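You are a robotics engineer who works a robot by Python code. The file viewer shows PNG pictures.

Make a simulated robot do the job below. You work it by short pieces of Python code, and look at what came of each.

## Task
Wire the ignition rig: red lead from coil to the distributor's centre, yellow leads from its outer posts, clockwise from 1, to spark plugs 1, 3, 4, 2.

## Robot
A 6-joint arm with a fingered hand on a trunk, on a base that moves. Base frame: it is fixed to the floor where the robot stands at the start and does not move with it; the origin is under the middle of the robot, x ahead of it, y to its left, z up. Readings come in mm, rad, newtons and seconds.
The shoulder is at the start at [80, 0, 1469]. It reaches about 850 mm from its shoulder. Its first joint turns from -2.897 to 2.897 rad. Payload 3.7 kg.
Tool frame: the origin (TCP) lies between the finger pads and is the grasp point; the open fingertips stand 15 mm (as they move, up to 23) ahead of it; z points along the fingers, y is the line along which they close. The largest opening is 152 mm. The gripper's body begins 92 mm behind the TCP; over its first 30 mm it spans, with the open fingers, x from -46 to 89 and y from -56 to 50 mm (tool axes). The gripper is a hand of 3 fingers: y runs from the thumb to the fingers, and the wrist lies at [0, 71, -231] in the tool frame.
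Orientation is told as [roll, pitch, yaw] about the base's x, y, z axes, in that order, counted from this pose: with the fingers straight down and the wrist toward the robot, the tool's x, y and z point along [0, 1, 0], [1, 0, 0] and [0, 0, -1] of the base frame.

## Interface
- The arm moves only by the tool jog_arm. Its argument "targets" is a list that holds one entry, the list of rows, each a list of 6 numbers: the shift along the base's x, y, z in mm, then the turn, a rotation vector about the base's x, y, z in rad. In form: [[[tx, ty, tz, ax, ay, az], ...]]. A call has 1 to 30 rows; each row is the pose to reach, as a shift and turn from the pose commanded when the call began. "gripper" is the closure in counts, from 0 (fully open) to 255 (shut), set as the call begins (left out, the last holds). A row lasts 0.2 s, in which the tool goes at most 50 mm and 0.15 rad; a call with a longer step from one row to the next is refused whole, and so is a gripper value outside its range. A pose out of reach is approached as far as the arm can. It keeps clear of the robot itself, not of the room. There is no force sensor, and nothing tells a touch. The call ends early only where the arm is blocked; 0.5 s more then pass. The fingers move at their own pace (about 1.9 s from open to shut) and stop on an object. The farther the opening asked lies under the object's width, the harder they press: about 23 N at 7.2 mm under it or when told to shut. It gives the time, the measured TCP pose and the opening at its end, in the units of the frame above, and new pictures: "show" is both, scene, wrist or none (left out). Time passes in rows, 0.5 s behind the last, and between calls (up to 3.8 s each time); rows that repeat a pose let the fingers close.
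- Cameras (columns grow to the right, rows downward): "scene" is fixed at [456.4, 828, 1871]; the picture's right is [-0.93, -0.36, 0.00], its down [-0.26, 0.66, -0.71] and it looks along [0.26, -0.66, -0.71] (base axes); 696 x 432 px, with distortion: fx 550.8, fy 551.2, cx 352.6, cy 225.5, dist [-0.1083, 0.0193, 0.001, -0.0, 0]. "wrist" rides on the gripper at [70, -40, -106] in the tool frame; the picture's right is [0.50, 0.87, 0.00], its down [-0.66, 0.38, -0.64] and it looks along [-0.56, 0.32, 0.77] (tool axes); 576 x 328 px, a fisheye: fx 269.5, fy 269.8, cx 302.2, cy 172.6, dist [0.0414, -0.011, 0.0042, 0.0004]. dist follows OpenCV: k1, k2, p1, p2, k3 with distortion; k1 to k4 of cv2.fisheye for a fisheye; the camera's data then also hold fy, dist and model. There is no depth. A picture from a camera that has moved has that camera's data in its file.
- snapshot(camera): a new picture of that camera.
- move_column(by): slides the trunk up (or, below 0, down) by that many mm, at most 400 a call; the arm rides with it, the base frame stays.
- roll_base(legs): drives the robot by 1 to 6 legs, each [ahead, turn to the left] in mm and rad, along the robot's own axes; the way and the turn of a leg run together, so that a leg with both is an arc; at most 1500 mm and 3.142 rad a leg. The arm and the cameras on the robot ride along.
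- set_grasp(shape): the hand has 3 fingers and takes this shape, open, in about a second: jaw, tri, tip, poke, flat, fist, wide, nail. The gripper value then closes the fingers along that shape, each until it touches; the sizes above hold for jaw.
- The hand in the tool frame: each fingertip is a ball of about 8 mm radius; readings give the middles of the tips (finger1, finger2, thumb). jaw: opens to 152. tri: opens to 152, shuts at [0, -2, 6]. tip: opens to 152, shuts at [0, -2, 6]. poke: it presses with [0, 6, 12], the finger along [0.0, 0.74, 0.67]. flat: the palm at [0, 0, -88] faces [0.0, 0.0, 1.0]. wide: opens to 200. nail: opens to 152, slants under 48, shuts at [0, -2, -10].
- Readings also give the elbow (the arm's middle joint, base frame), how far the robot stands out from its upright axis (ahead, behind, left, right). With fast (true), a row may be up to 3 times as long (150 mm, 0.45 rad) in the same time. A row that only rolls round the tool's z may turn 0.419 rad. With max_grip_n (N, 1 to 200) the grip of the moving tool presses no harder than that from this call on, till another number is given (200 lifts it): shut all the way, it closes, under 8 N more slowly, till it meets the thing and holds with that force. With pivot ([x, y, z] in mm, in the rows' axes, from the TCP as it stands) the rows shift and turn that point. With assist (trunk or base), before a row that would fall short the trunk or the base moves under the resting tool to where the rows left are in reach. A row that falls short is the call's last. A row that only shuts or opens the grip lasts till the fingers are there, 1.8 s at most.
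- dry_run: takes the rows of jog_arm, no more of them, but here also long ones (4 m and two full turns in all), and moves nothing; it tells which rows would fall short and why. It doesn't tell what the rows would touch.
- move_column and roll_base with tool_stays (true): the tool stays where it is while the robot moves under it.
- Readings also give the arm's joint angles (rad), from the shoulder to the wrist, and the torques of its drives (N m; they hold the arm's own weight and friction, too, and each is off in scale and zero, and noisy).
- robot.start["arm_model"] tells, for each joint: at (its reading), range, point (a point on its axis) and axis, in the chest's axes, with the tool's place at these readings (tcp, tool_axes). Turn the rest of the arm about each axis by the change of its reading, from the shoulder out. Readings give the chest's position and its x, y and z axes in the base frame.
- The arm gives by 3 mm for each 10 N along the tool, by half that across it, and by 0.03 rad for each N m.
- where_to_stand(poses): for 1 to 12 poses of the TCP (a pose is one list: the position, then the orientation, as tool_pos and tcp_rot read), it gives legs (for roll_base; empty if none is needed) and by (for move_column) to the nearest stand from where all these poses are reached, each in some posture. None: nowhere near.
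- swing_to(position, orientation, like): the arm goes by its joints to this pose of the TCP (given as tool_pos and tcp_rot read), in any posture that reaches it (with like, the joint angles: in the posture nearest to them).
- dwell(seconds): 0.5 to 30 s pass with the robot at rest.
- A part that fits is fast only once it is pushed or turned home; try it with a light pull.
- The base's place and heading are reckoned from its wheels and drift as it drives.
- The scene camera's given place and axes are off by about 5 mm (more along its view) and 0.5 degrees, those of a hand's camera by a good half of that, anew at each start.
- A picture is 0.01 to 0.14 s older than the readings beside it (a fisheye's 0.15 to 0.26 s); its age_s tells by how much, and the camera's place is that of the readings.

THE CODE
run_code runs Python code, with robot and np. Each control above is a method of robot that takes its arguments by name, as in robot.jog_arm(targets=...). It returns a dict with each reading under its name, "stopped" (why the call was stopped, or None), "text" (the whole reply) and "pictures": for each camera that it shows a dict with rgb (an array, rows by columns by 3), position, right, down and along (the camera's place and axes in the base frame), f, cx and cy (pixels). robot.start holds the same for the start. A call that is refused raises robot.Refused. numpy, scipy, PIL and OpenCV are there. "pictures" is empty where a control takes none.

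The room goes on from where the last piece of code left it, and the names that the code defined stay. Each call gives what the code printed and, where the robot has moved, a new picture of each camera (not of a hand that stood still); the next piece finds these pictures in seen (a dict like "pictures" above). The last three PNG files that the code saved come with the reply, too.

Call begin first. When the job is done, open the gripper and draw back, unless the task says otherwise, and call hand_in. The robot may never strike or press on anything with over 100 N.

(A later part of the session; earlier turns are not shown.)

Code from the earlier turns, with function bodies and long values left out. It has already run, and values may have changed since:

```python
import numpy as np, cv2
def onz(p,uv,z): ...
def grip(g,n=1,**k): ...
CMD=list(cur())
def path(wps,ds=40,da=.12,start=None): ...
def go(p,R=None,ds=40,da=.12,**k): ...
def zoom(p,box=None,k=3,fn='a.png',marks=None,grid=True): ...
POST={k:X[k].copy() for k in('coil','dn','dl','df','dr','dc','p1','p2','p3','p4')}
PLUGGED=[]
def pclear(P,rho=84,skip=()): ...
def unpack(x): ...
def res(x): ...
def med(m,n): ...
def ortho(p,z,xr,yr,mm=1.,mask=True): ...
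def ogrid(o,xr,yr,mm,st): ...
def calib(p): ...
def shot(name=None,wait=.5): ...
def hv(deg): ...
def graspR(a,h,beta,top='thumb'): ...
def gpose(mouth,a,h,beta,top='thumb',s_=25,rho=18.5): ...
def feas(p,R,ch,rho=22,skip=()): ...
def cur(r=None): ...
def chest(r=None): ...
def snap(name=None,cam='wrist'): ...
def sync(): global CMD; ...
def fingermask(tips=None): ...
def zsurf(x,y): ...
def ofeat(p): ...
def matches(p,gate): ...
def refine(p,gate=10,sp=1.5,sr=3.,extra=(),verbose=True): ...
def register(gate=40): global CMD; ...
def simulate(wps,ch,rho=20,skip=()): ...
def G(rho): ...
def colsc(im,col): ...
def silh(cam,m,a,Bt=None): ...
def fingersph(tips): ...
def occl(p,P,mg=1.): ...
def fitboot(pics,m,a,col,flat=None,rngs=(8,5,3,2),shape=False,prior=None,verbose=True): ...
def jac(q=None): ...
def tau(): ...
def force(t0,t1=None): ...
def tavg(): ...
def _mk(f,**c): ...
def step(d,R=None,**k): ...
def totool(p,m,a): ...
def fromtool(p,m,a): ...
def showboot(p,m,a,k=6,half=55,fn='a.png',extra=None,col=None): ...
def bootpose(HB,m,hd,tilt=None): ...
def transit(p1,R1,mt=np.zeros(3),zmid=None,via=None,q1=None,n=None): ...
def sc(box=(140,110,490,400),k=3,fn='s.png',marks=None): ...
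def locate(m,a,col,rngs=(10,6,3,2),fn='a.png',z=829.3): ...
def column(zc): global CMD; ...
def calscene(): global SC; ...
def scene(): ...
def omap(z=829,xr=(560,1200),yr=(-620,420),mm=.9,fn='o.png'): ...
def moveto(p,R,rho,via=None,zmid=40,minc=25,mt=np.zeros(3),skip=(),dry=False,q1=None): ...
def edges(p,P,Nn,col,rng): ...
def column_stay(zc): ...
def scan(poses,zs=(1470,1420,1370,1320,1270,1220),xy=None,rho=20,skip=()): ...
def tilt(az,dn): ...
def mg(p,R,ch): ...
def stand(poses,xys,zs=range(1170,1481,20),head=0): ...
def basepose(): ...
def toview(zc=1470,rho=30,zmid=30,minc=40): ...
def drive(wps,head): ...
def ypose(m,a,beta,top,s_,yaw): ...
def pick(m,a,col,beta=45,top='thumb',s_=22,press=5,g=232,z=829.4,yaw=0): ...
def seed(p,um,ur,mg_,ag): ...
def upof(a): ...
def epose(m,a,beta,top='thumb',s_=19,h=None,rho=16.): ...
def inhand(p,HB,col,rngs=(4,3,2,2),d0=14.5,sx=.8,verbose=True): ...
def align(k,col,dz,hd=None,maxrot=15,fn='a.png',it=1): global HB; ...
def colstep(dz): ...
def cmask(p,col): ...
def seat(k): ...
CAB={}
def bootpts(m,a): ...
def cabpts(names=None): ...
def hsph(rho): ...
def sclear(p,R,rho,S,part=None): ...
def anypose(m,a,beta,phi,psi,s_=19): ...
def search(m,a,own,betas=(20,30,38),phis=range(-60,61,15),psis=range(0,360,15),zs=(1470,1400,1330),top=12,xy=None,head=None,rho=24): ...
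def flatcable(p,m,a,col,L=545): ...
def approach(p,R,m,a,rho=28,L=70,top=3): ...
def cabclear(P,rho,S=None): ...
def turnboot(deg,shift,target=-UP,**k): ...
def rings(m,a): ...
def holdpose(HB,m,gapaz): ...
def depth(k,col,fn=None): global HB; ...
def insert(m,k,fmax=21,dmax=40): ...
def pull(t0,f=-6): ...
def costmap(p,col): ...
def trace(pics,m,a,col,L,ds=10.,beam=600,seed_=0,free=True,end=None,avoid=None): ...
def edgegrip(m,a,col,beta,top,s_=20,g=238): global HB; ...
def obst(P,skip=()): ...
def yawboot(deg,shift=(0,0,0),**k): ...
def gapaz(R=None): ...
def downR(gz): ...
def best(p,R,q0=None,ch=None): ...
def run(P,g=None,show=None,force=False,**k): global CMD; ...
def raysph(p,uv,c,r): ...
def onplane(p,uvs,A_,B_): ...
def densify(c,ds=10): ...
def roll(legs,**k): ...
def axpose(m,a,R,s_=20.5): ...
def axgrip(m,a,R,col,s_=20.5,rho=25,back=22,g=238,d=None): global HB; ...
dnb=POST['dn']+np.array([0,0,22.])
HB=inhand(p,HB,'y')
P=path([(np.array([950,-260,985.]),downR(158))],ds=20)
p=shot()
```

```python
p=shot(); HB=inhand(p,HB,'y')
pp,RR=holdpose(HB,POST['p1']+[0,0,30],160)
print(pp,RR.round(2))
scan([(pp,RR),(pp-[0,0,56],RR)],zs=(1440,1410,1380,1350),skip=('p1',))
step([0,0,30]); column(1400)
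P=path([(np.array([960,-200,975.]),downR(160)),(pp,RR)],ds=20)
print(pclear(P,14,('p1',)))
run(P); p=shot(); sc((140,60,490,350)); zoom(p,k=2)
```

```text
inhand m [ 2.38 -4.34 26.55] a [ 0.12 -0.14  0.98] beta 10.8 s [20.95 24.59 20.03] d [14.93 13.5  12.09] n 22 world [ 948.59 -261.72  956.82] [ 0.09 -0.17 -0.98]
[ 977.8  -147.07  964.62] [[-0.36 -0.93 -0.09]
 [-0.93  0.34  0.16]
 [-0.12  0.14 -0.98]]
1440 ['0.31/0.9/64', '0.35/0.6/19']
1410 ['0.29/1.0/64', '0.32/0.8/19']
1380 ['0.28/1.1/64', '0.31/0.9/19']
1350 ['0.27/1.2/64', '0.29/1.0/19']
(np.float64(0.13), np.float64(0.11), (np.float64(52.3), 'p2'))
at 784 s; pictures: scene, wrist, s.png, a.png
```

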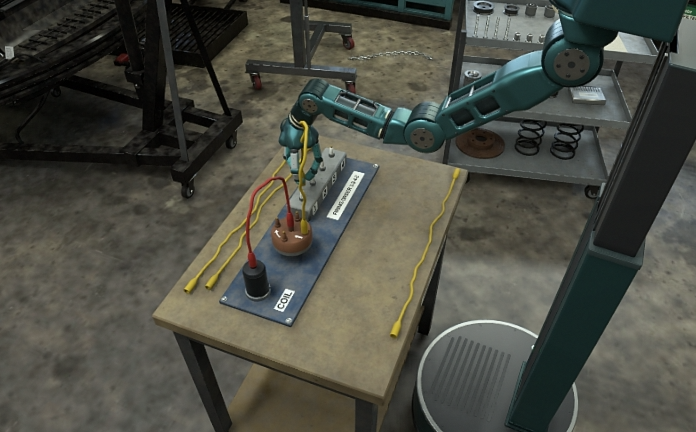

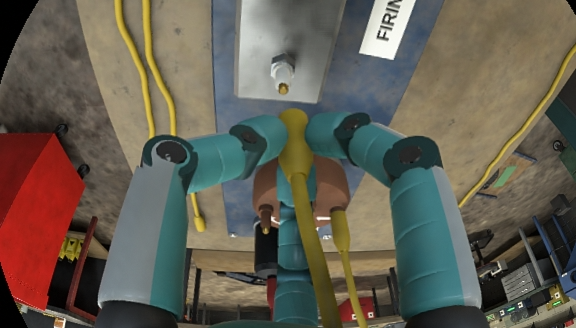

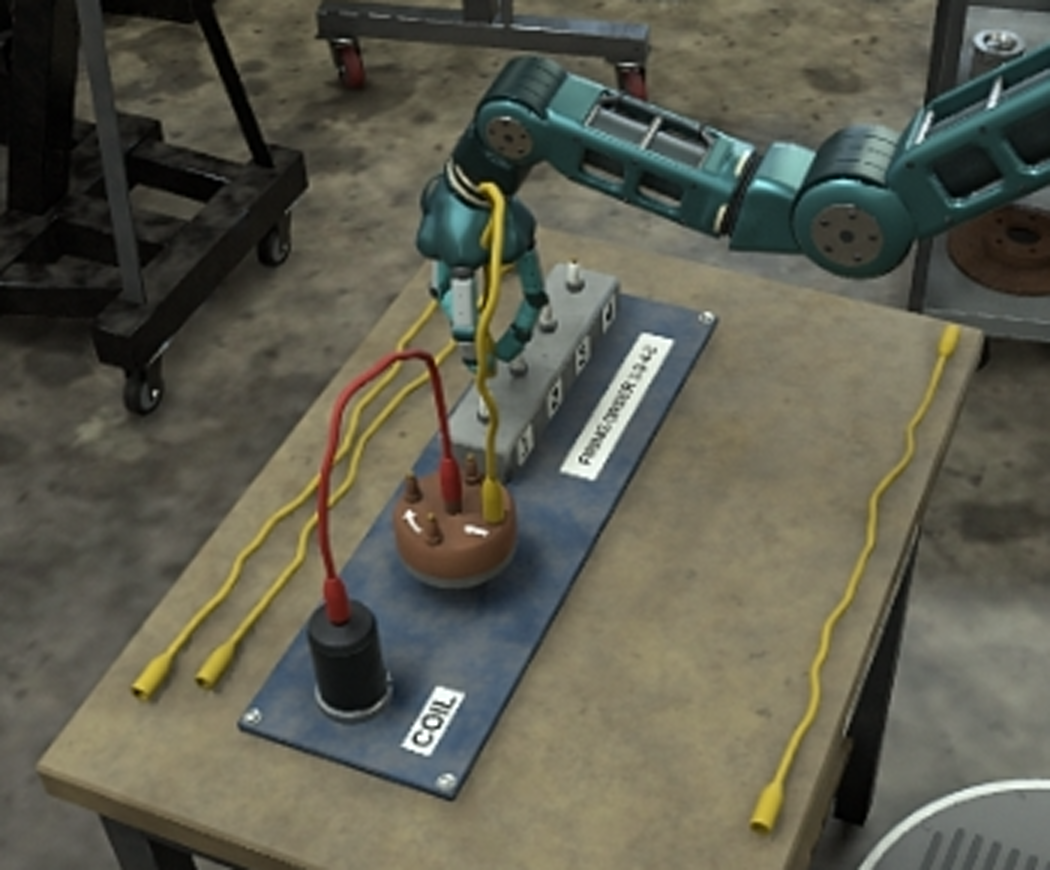

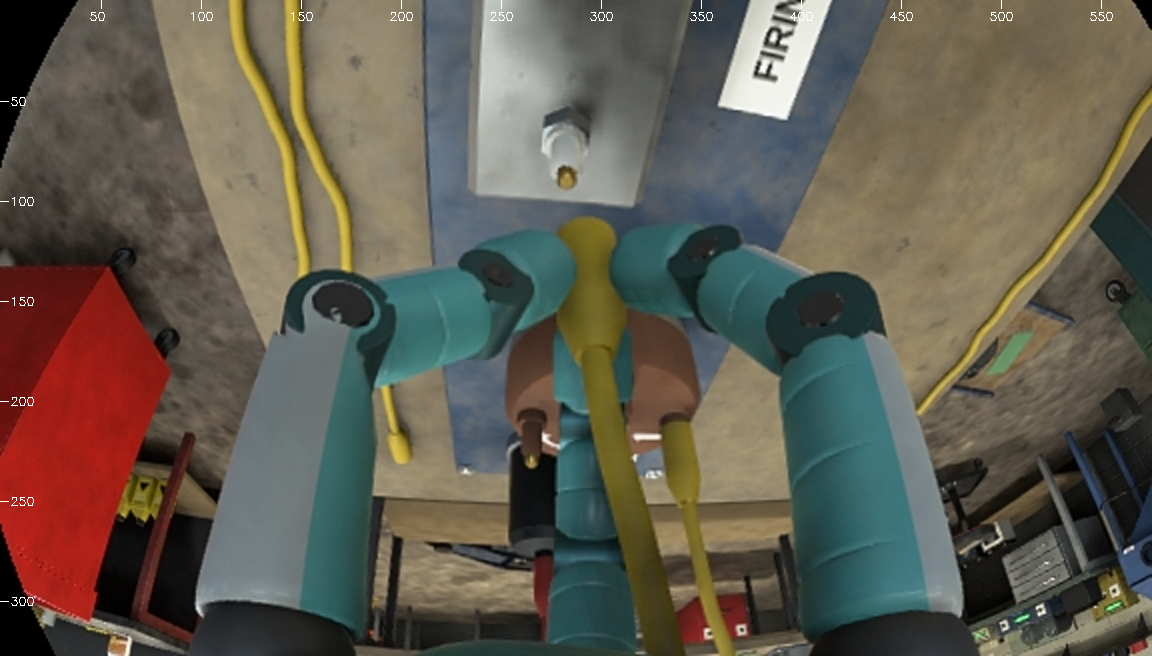

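```python
m=align('p1','y',12,it=2); print(m)
```

```text
refine n 49 d [ 1.04 -0.01 -0.52  2.01  0.73  1.08] res 0.23 tcp shift [ 0.88  0.15 -0.32]
inhand m [ 2.46 -4.59 26.42] a [ 0.12 -0.15  0.98] beta 11.3 s [20.91 24.6  19.85] d [14.96 13.55 11.99] n 21 world [ 972.79 -142.88  932.29] [ 0.   -0.01 -1.  ]
 mouth err [-5.72  3.53 24.67] tilt 0.4
refine n 58 d [ 1.44 -0.   -0.32  1.42  2.17  1.19] res 0.28 tcp shift [ 1.13  0.1  -0.15]
inhand m [ 2.27 -4.71 26.58] a [ 0.12 -0.16  0.98] beta 11.5 s [21.12 24.77 19.93] d [15.09 13.38 12.02] n 20 world [ 978.41 -146.31  920.52] [ 0.01  0.   -1.  ]
 mouth err [-0.1   0.1  12.89] tilt 0.4
refine n 55 d [ 1.13 -0.31 -0.94  3.31  1.45  1.25] res 0.28 tcp shift [ 0.88 -0.04 -0.6 ]
inhand m [ 2.27 -4.73 26.57] a [ 0.12 -0.16  0.98] beta 11.5 s [21.13 24.75 19.92] d [15.08 13.41 12.  ] n 20 world [ 978.33 -146.87  919.36] [ 0.   -0.01 -1.  ]
 mouth err [-0.19 -0.45 11.74] tilt 0.4 q [-0.09  0.76  0.    0.95 -0.12 -1.18 -2.7 ]
({'position': array([ 998.37, -240.77, 1037.35]), 'right': array([-0.98, -0.17,  0.08]), 'down': array([-0.05,  0.64,  0.77]), 'along': array([-0.18,  0.75, -0.64]), 'f': 269.5, 'cx': 302.2, 'cy': 172.6, 'fy': 269.8, 'dist': array([ 0.04, -0.01,  0.  ,  0.  ]), 'model': 'fisheye', 'age_s': 0.202, 'rgb': array([[[  0,   0,   0],
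        [  0,   0,   0],
        [  0,   0,   0],
        ...,
        [  0,   0,   0],
        [  0,   1,   0],
        [  0,   1,   0]],

       [[  0,   0,   0],
        [  0,   0,   0],
        [  0,   0,   0],
        ...,
        [  0,   0,   0],
        [  1,   2,   1],
        [  0,   2,   1]],

       [[  0,   0,   0],
        [  0,   0,   0],
        [  0,   0,   0],
        ...,
        [  1,   1,   0],
        [  0,   0,   0],
        [  0,   0,   0]],

       ...,

       [[  0,   0,   0],
        [  0,   0,   0],
        [  1,   0,   0],
        ...,
        [140, 135, 111],
        [140, 135, 112],
        [141, 136, 114]],

       [[  0,   0,   0],
        [  1,   0,   0],
        [  1,   0,   0],
        ...,
        [141, 136, 113],
        [143, 137, 114],
        [138, 134, 110]],

       [[  0,   0,   1],
        [  0,   0,   1],
        [  1,   0,   1],
        ...,
        [139, 134, 111],
        [134, 128, 106],
        [139, 135, 111]]], shape=(328, 576, 3), dtype=uint8), 'tool': (array([ 977.78, -148.57,  947.4 ]), array([[-0.36, -0.93, -0.1 ],
       [-0.93,  0.34,  0.16],
       [-0.11,  0.15, -0.98]])), 'tips': array([[ 12.2,   7.1,   5.7],
       [-12. ,   6. ,   4.8],
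       [  0.1, -13.4,   5.1]]), 'fk': (array([ 976.41, -147.6 ,  946.91]), array([[-0.36, -0.93, -0.11],
       [-0.93,  0.34,  0.16],
       [-0.11,  0.16, -0.98]])), 'T': (array([ 977.57, -147.48,  946.42]), array([[-0.36, -0.93, -0.11],
       [-0.93,  0.34,  0.16],
       [-0.11,  0.16, -0.98]])), 'T0': (array([ 976.69, -147.44,  947.02]), array([[-0.36, -0.93, -0.1 ],
       [-0.93,  0.34,  0.16],
       [-0.11,  0.15, -0.98]]))}, array([ 978.33, -146.87,  919.36]), array([ 0.  , -0.01, -1.  ]))
at 788 s; pictures: scene, wrist, a.png
```

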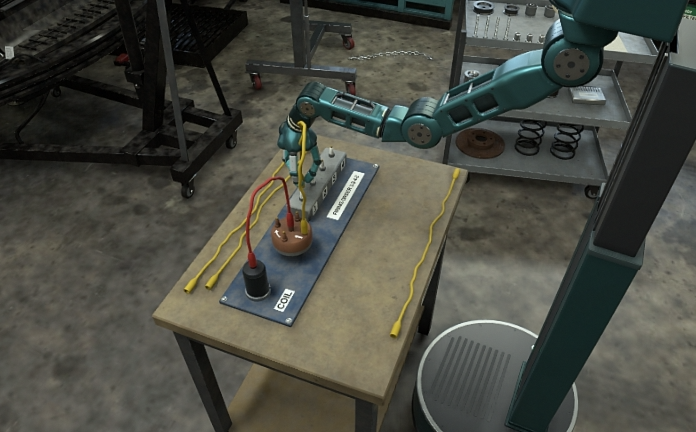

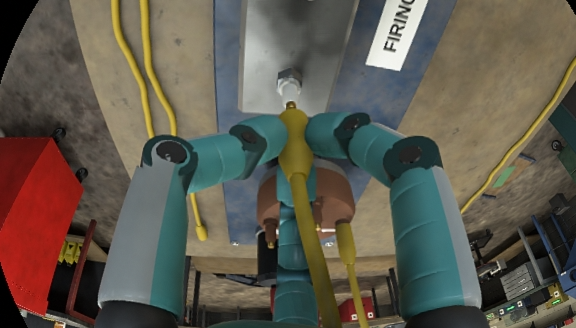

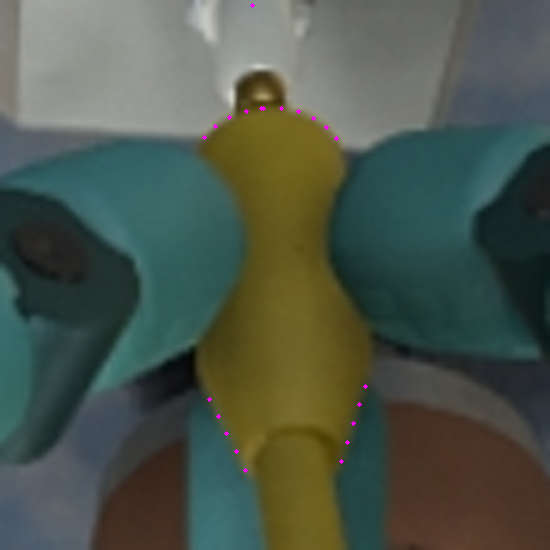

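```python
m=m[1]
t0=insert(m,'p1'); _=depth('p1','y'); pull(t0); _=depth('p1','y',fn='b.png')
```

```text
1/0.4:-1(0,-0) -2/-2.4:0(0,-0) -5/-5.5:-0(-0,0) -8/-7.5:1(-0,1) -10/-8.8:1(0,2) -12/-9.7:4(-0,1) -14/-12.1:5(-0,1) -16/-13.5:5(-1,1) -18/-15.6:4(-1,1) -20/-15.9:7(-1,1) -22/-16.2:10(-2,2) -24/-16.6:12(-2,3) -26/-17.8:13(-1,2) -28/-19.3:15(-3,3) -30/-18.7:17(-3,2) -32/-18.8:20(-2,2) -34/-19.8:22(-3,2)
inhand m [ 0.87 -1.99 22.79] a [ 0.11 -0.1   0.99] beta 8.8 s [17.35 19.29 17.38] d [13.64 13.11 12.43] n 20 world [ 978.33 -145.98  891.75] [-0.04  0.02 -1.  ]
 DEPTH [ -0.18   0.43 -15.88] tilt 2.5
pull 16 10 5 1 -1 -5 -5 -5 -0
inhand m [ 1.34 -3.09 24.83] a [ 0.11 -0.12  0.99] beta 9.2 s [18.85 21.4  18.5 ] d [14.63 13.58 12.69] n 21 world [ 978.59 -146.44  900.18] [-0.03  0.02 -1.  ]
 DEPTH [ 0.08 -0.03 -7.44] tilt 2.3
at 805 s; pictures: scene, wrist, b.png
```

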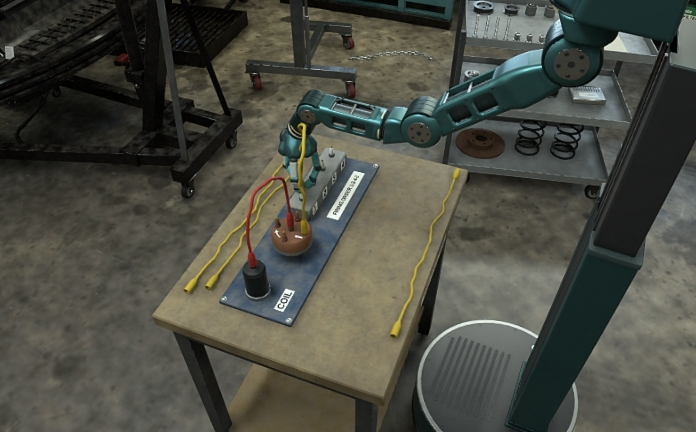

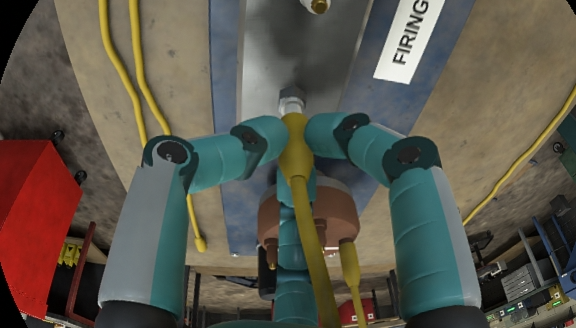

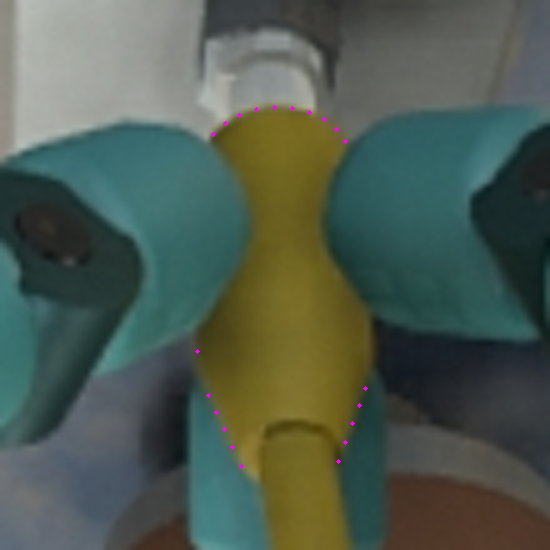

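```python
step([0,0,10]); r=align('p1','y',4,it=1); m=r[1]
t0=insert(m,'p1',fmax=32,dmax=46); _=depth('p1','y')
```

```text
refine n 46 d [ 1.36 -0.06 -0.1   1.64  1.18  2.88] res 0.25 tcp shift [0.99 0.03 0.07]
inhand m [ 1.2  -2.94 24.78] a [ 0.1  -0.11  0.99] beta 8.4 s [18.82 21.14 18.54] d [14.6  13.67 12.67] n 19 world [ 978.16 -145.32  910.44] [-0.04  0.03 -1.  ]
 mouth err [-0.35  1.09  2.82] tilt 2.9
refine n 51 d [ 1.38 -0.24 -0.13  3.88  0.41  2.82] res 0.27 tcp shift [1.09 0.08 0.23]
inhand m [ 1.36 -2.89 24.82] a [ 0.11 -0.11  0.99] beta 8.9 s [18.77 21.34 18.54] d [14.56 13.55 12.79] n 19 world [ 978.96 -146.32  912.03] [ 0. -0. -1.]
 mouth err [0.45 0.09 4.4 ] tilt 0.3 q [-0.1   0.72  0.    0.99 -0.16 -1.13 -2.68]
1/1.2:-1(1,0) -2/-2.1:-0(0,-0) -5/-5.0:-0(0,0) -8/-7.6:1(0,1) -10/-10.0:2(0,0) -12/-11.0:4(0,0) -14/-11.5:5(-0,0) -16/-13.2:4(-0,-1) -18/-15.2:5(-0,-0) -20/-16.0:7(-1,0) -22/-17.8:9(-1,0) -24/-18.9:11(-2,0) -26/-19.0:12(-2,1) -28/-18.2:15(-2,1) -30/-19.5:16(-2,1) -32/-23.4:15(-1,1) -34/-23.1:17(-2,1) -36/-23.8:21(-4,1) -38/-23.9:23(-4,2) -40/-24.2:24(-5,1) -42/-28.6:25(-5,1)
inhand m [ 0.5  -0.56 17.39] a [ 0.12 -0.09  0.99] beta 8.6 s [12.14 14.82 12.01] d [14.68 13.33 11.3 ] n 22 world [ 978.26 -146.41  887.01] [-0.01 -0.01 -1.  ]
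 DEPTH [ -0.26   0.01 -20.61] tilt 0.7
at 824 s; pictures: scene, wrist, a.png
```

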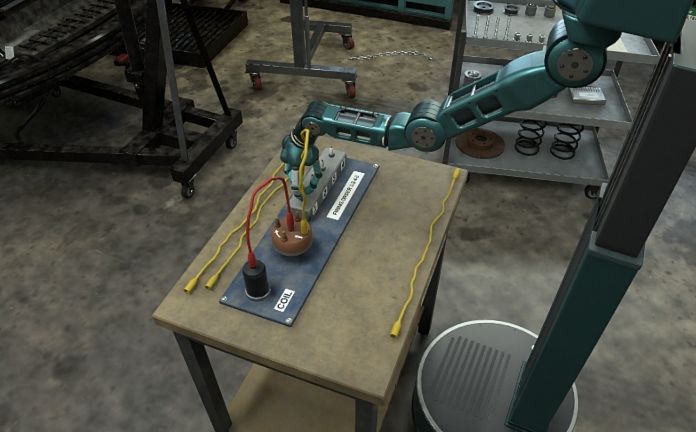

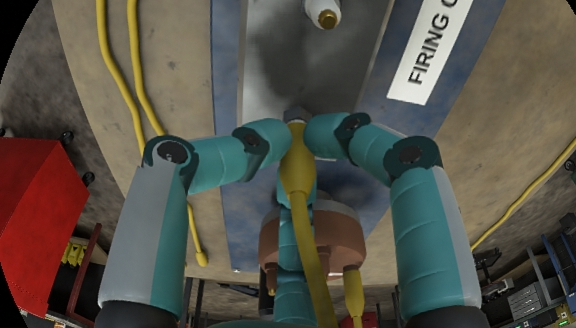

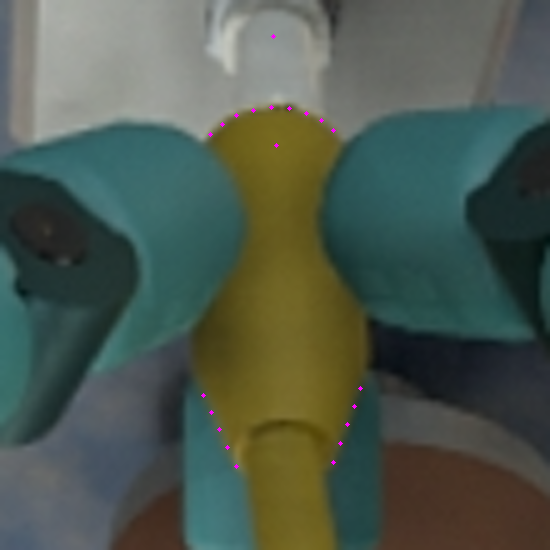

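```python
pull(t0,-7); _=depth('p1','y')
```

```text
pull 19 13 6 3 2 -1 -3 -5 -7
inhand m [ 0.47 -2.23 21.36] a [ 0.12 -0.12  0.99] beta 9.6 s [14.63 17.67 15.57] d [14.99 14.38 12.75] n 21 world [ 978.28 -146.38  886.86] [ 0.   -0.02 -1.  ]
 DEPTH [ -0.24   0.04 -20.77] tilt 1.1
at 830 s; pictures: scene, wrist
```

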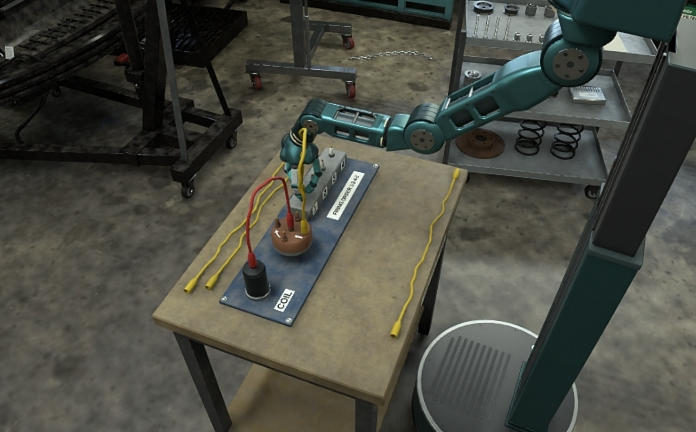

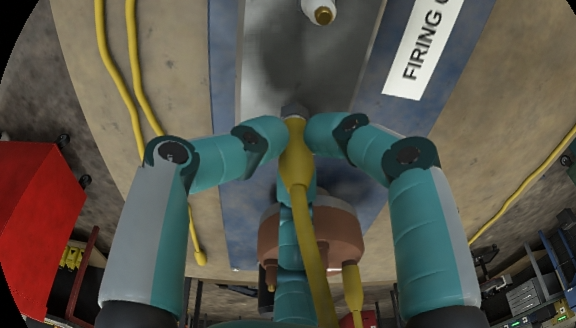

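```python
step([0,0,-4]); grip(G(33)); PLUGGED.append('p1'); step([0,0,38])
P=path([(CMD[0]+[30,-45,15],downR(145)),(CMD[0]+[35,-120,25],downR(135))],ds=20)
print(pclear(P,33)); run(P); pA=shot(); sc((140,60,490,350)); zoom(pA,k=2)
```

```text
(np.float64(0.39), np.float64(0.1), (np.float64(18.4), 'p1'))
at 835 s; pictures: scene, wrist, s.png, a.png
```

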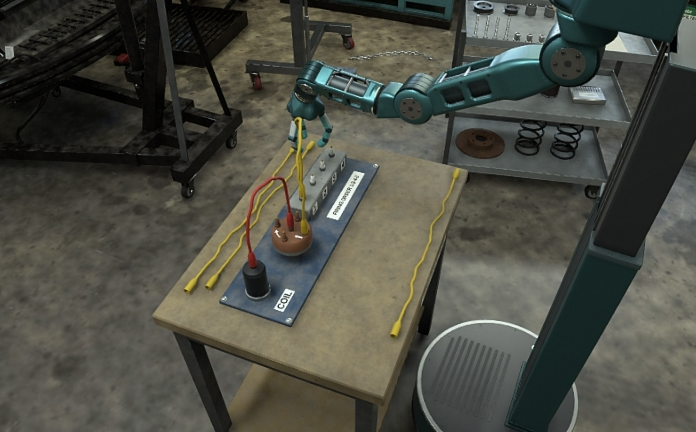

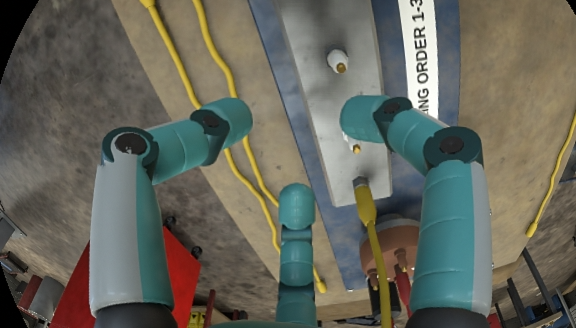

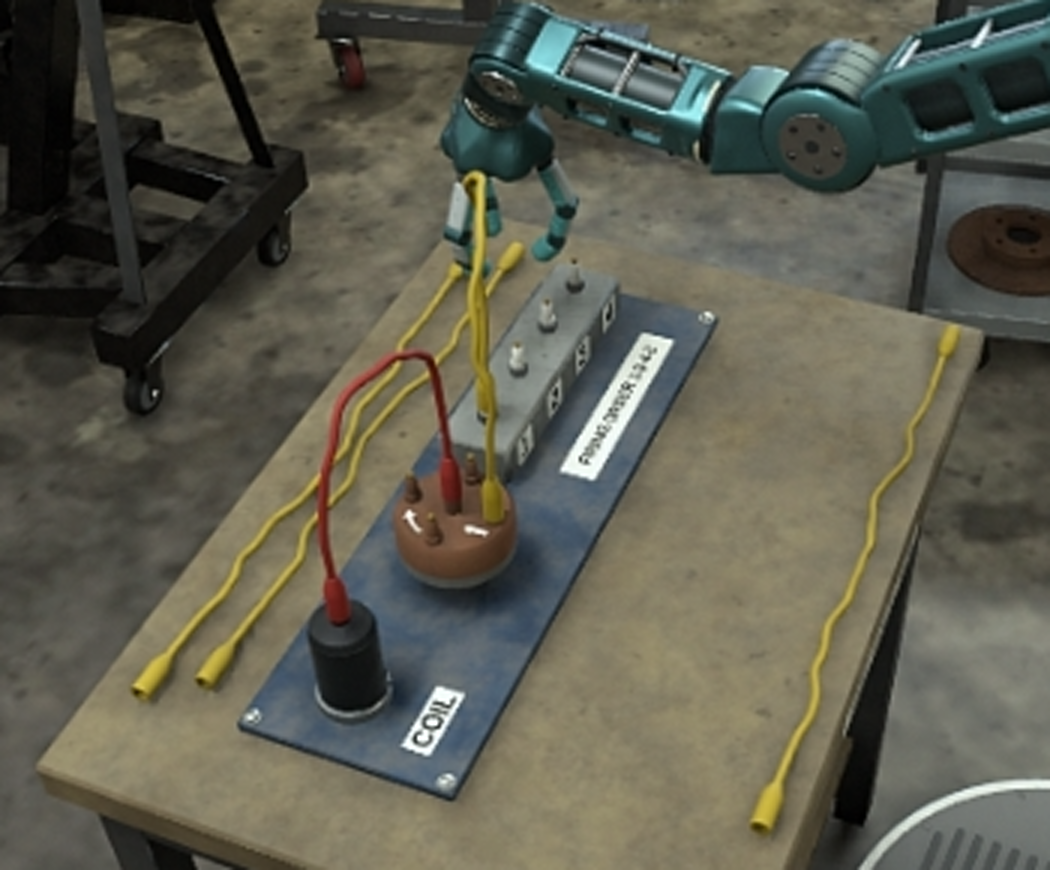

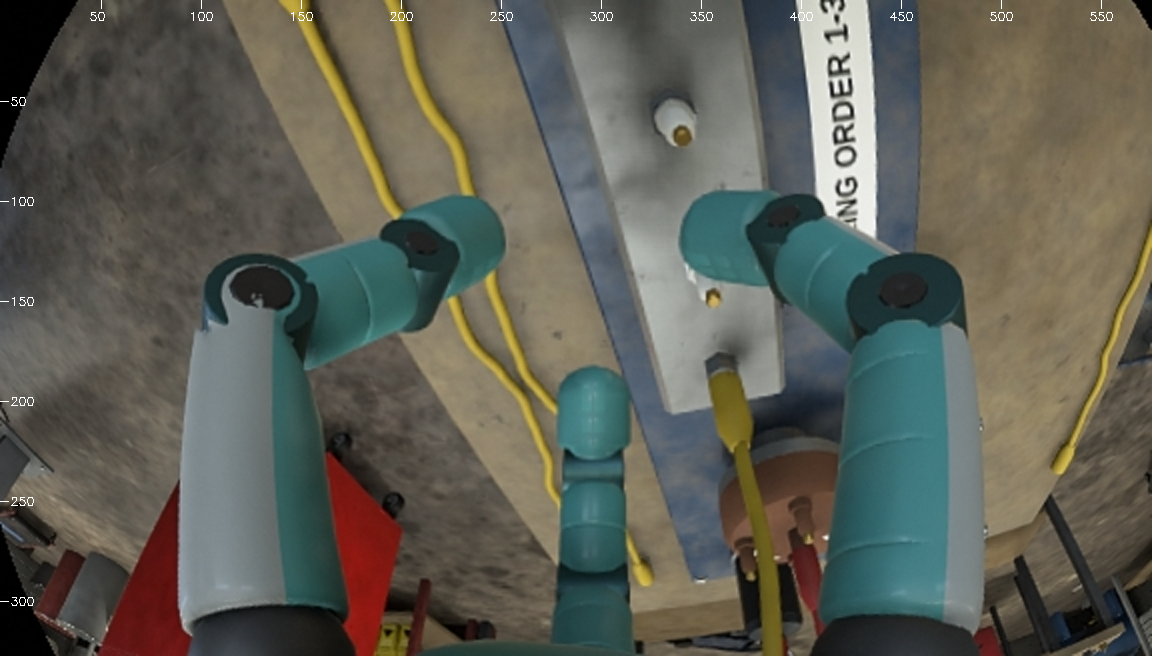

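```python
pA=refine(pA)
go(np.array([930,-380,1000.]),downR(125)); pB=refine(shot())
column(1470)
go(np.array([760,-330,1040.]),downR(120)); pC=refine(shot()); sC=scene()
cc,*_=trace([pA,pB,pC,sC],POST['p1']-[0,0,20.7],np.array([0,0,-1.]),'y',545,end=dnb)
print(np.round(cc[::4])); zoom(pC,k=2); sc((140,60,490,350))
```

```text
refine n 67 d [ 1.21 -0.11 -1.18  1.72 -0.85  2.87] res 0.2 tcp shift [ 1.09  0.14 -1.03]
refine n 66 d [ 2.2   0.97 -0.43  0.19  0.16  1.31] res 0.24 tcp shift [ 2.1   1.03 -0.43]
refine n 69 d [ 0.7  -0.2   0.32  0.23  0.05  1.74] res 0.25 tcp shift [ 0.58 -0.1   0.33]
trace cost/pt/view 1.69 end [906.1   -1.46 951.84] [ 0.21  0.08 -0.97] top 1147.0
[[ 979. -146.  930.]
 [ 978. -149.  969.]
 [ 979. -155. 1009.]
 [ 981. -145. 1046.]
 [ 969. -115. 1070.]
 [ 950.  -89. 1093.]
 [ 935.  -60. 1117.]
 [ 919.  -33. 1141.]
 [ 899.    0. 1145.]
 [ 887.   27. 1119.]
 [ 887.   24. 1081.]
 [ 896.    5. 1047.]
 [ 902.   -8. 1011.]
 [ 903.   -2.  971.]]
at 840 s; pictures: scene, wrist, a.png, s.png
```

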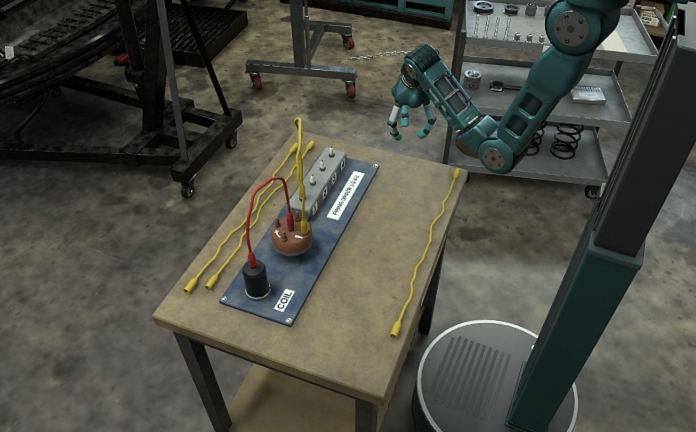

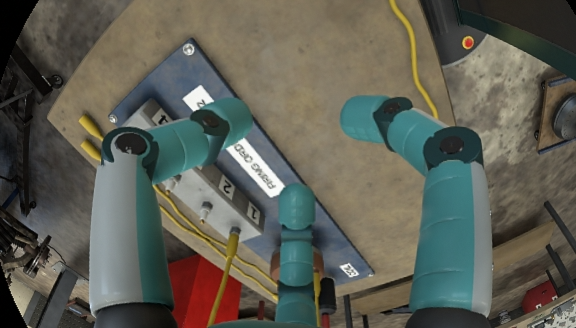

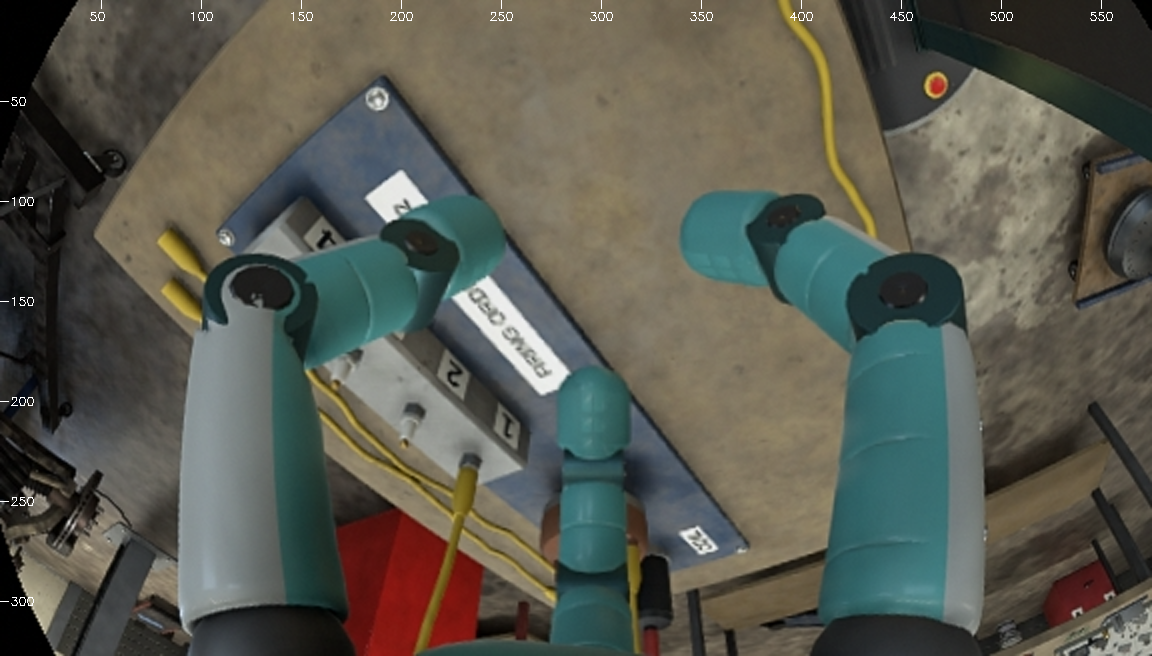

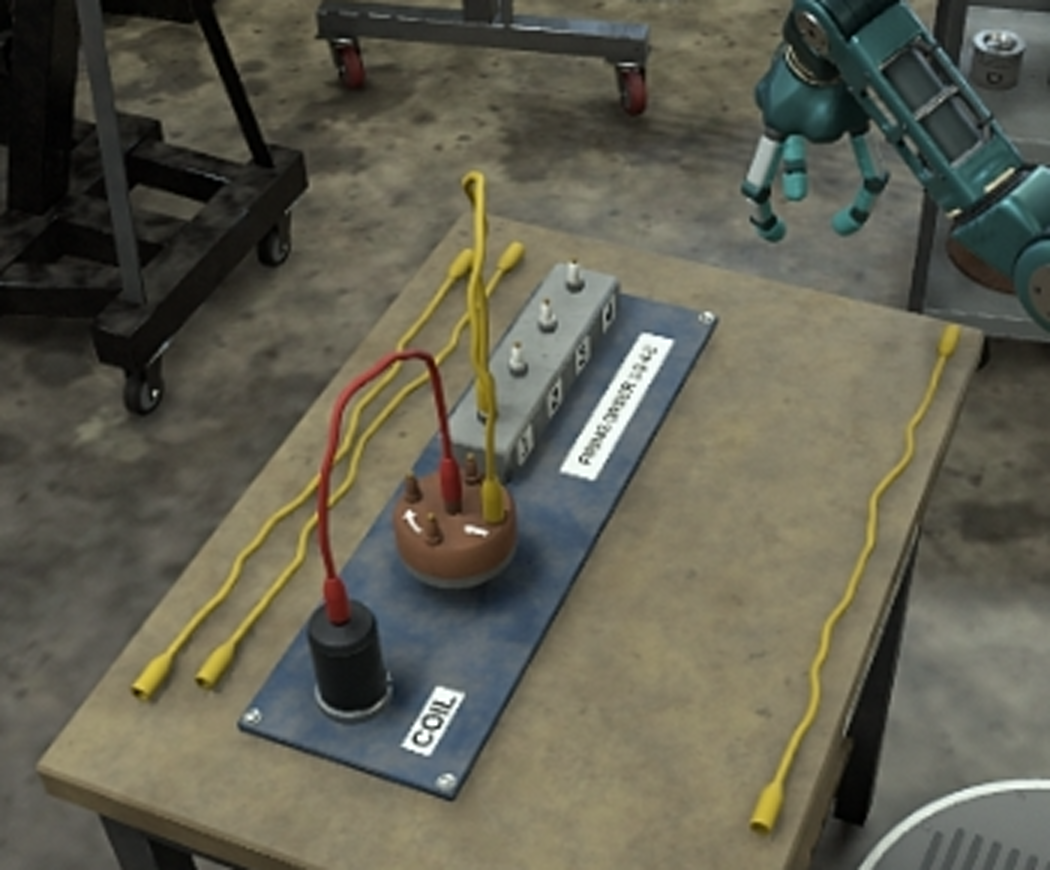

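```python
def arch(p0,p1,zt,n=40,bulge=15):
    t=np.linspace(0,np.pi,n); d=(p1-p0); d[2]=0; L=np.linalg.norm(d); u=d/L; c=(p0+p1)/2
    pts=[]
    for s in t:
        z0=p0[2] if s<np.pi/2 else p1[2]
        pts.append(np.r_[c[:2]-u[:2]*(L/2+bulge*np.sin(2*s)**2)*np.sign(np.cos(s))*abs(np.cos(s))**0.6, z0+(zt-z0)*np.sin(s)])
    return densify(np.array(pts))
CAB['A']=np.vstack([cc,arch(dnb.copy(),POST['p1']+[0,0,22],1165)])
m0=np.array([626,-478,829.4]); a0=np.array([0,-1.,0])
for top in ['f1','thumb']:
    p1_,R1_=ypose(m0,a0,45,top,22,0)[:2]
    p2_,R2_=ypose(np.array([690,-593,835.]),a0,45,top,22,0)[:2]
    p3_,R3_=epose(np.array([690,-593,815.]),a0,30,top,21)[:2]
    print(top,np.round(p1_),gapaz(R1_))
    scan([(p1_+[0,0,60],R1_),(p1_,R1_),(p2_,R2_),(p3_,R3_)],zs=(1470,1420,1370,1320,1270))
```

```text
f1 [ 626. -458.  840.] 202.20765429859648
1470 ['0.11/1.8/60', '0.16/1.5/-0', '0.54/1.1/29', '0.58/0.7/-5']
1420 ['0.10/2.0/60', '0.11/1.7/-0', '0.49/1.4/29', '0.45/1.1/-5']
1370 ['0.12/2.2/60', '0.10/1.9/-0', '0.47/1.6/29', '0.39/1.4/-5']
1320 ['0.17/2.3/60', '0.11/2.1/-0', '0.49/1.7/29', '0.37/1.6/-5']
1270 ['0.11/2.5/60', '0.16/2.3/-0', '0.53/1.9/29', '0.37/1.8/-5']
thumb [ 626. -458.  840.] 90.00000000000001
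1470 ['0.22/1.4/60', '0.33/1.0/-0', '   --   ', '   --   ']
1420 ['0.16/1.6/60', '0.23/1.3/-0', '0.57/0.9/29', '   --   ']
1370 ['0.14/1.9/60', '0.17/1.6/-0', '0.50/1.3/29', '0.62/0.7/-5']
1320 ['0.15/2.0/60', '0.14/1.8/-0', '0.46/1.5/29', '0.49/1.1/-5']
1270 ['0.18/2.2/60', '0.14/2.0/-0', '0.46/1.7/29', '0.44/1.4/-5']
at 840 s; pictures: none, as the robot has not moved
```

```python
column(1420)
p1_,R1_=ypose(m0,a0,45,'f1',22,0)[:2]
moveto(p1_+[0,15,70],R1_,33)
r=locate(m0,a0,'y'); print([type(x) for x in r])
```

```text
moveto 70 (np.float64(0.06), np.float64(0.1), (np.float64(65.3), 'table'))
refine n 3 d [ 1.06 -2.71  0.05 -0.89 -0.73 -0.41] res 0.25 tcp shift [ 1.12 -2.77  0.05]
boot [ 624.66 -476.27  829.3 ] [ 0. -1. -0.] az -89.9 n [15] res 0.08 
[<class 'numpy.ndarray'>, <class 'numpy.ndarray'>, <class 'dict'>]
at 857 s; pictures: scene, wrist, a.png
```

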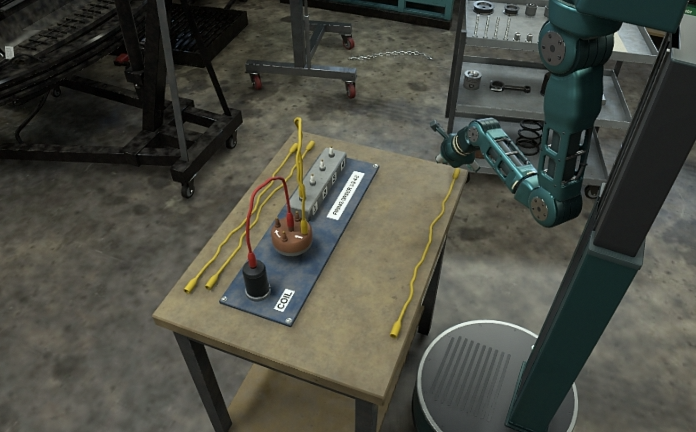

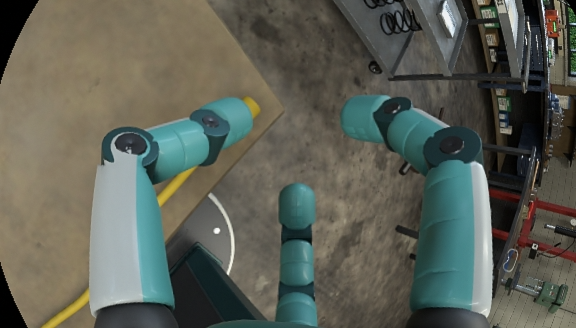

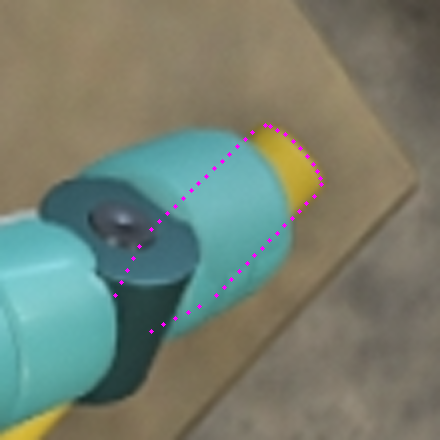

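```python
go(p1_-R1_[:,2]*40,R1_)
p=shot(); mb,ab=fitboot([p],r[0],r[1],'y',flat=829.3)[:2]; showboot(p,mb,ab,col='y')
```

```text
boot [ 623.69 -473.8   829.3 ] [ 0. -1.  0.] az -89.8 n [45] res 0.11
at 859 s; pictures: scene, wrist, a.png
```

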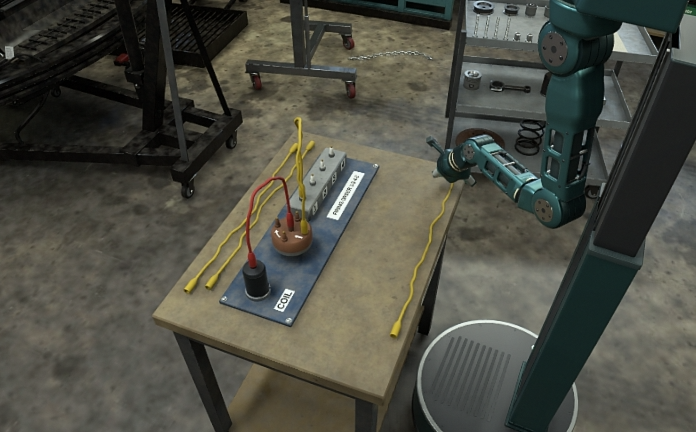

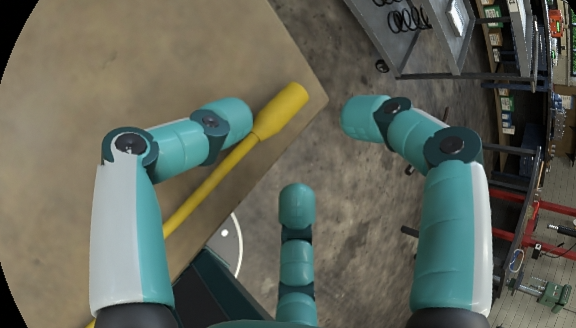

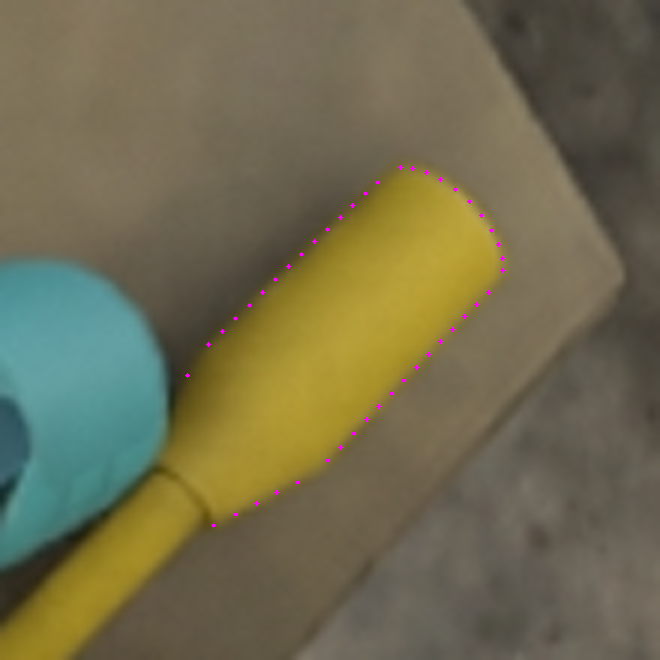

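```python
r=pick(mb,ab,'y',top='f1'); print(type(r)); print(HB)
```

```text
norefine OpenCV(4.12.0) /io/opencv/modules/calib3d/src/ptsetreg.cpp:176: error: (-215:Assertion failed) count >= 0 && count2 == count in function 'run'

boot [ 623.5  -473.64  829.4 ] [ 0.01 -1.   -0.  ] az -89.3 n [34] res 0.11 
off [-9.69 -1.55 -1.99]
press [-0.24  2.55  7.44] cmd-want [ 0.  0. -2.]
19.6 [[6.4, 4.5, 1.2], [-14.4, 7.9, 5.3], [0.3, -14.6, 4.2]] [-0.93  0.94  5.93]
<class 'tuple'>
(array([ 0.47, -2.23, 21.36]), array([ 0.12, -0.12,  0.99]))
at 865 s; pictures: scene, wrist
```

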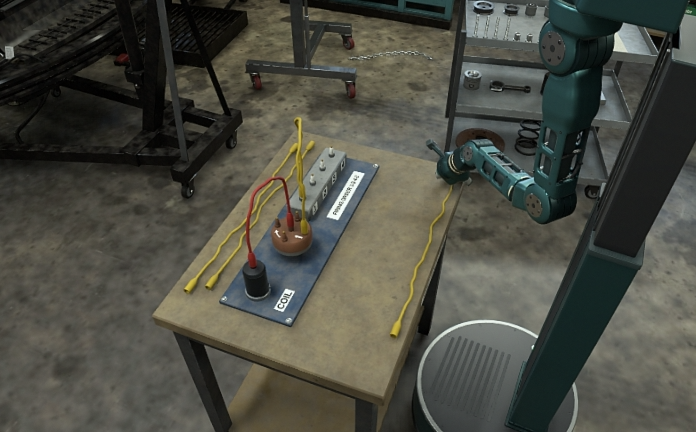

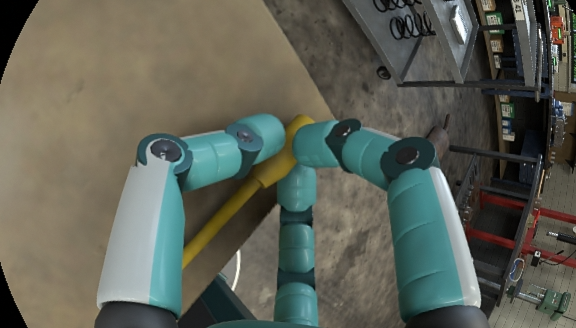

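```python
step([0,0,8],ds=4); p=shot(); zoom(p,k=2,fn='b.png')
step([50,-25,0],ds=10); step([10,-92,0],ds=10); p=shot(); zoom(p,k=2); sc((300,100,560,380))
```

```text
at 871 s; pictures: scene, wrist, b.png, a.png, s.png
```

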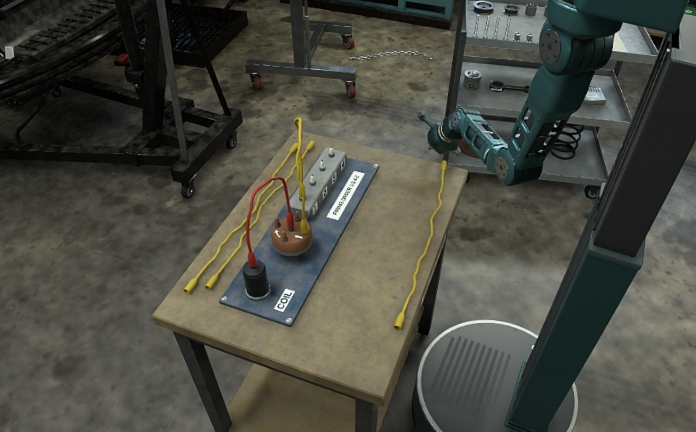

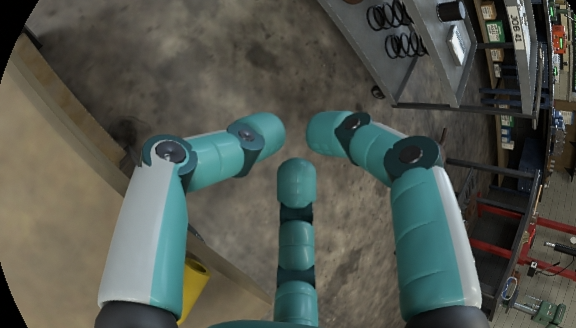

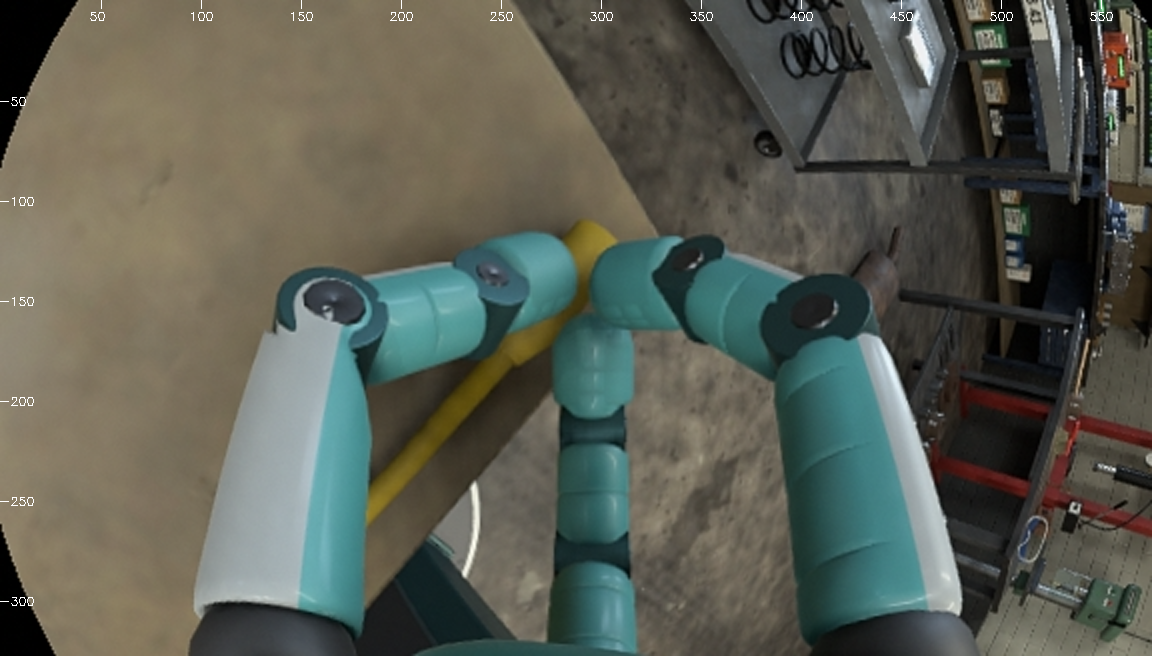

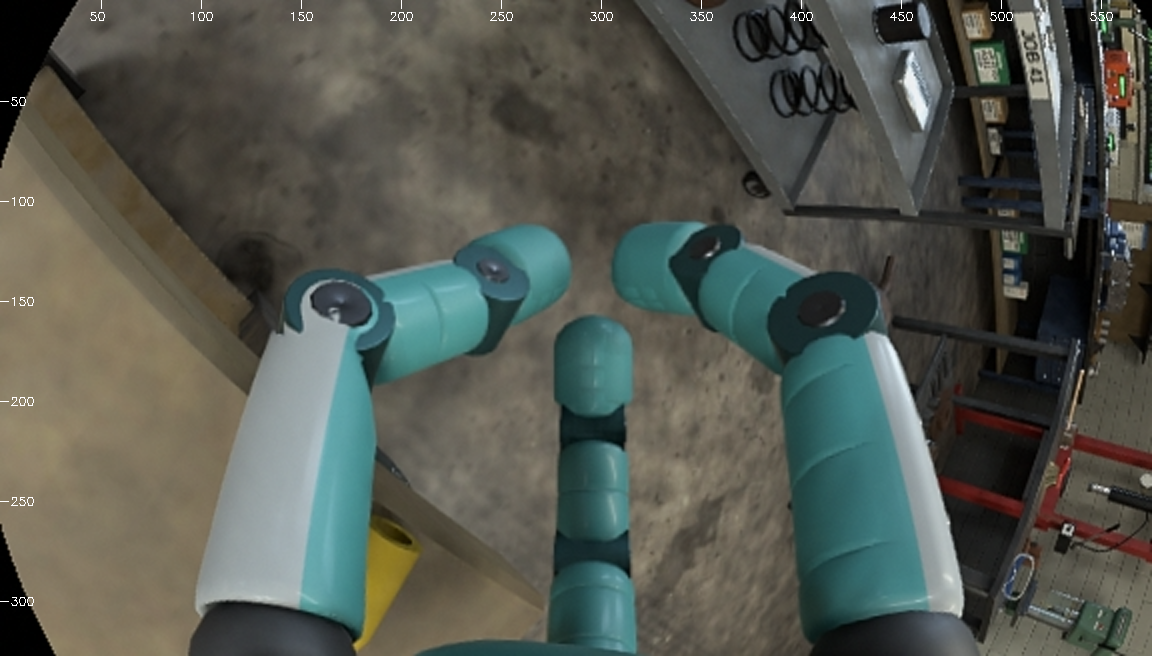

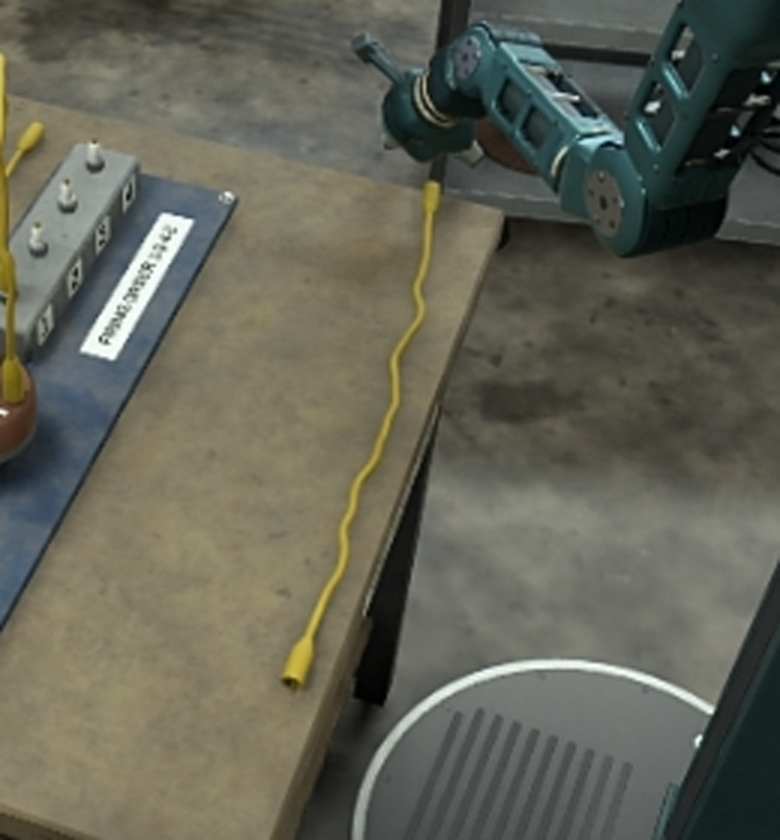

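```python
s=scene()
mm=onz(s,(300+431/3,100+183/3),829) if True else None
print(mm)
step([0,0,45]); grip(G(33))
m0=np.array([672,-497,829.4]); a0=np.array([0.1,-1.,0]); a0/=np.linalg.norm(a0)
p1_,R1_=ypose(m0,a0,45,'f1',22,0)[:2]
go(p1_-R1_[:,2]*45+[0,0,10],R1_); go(p1_-R1_[:,2]*40,R1_)
p=shot(); zoom(p,k=2)
```

```text
[ 674.25 -503.68  829.  ]
at 876 s; pictures: scene, wrist, a.png
```

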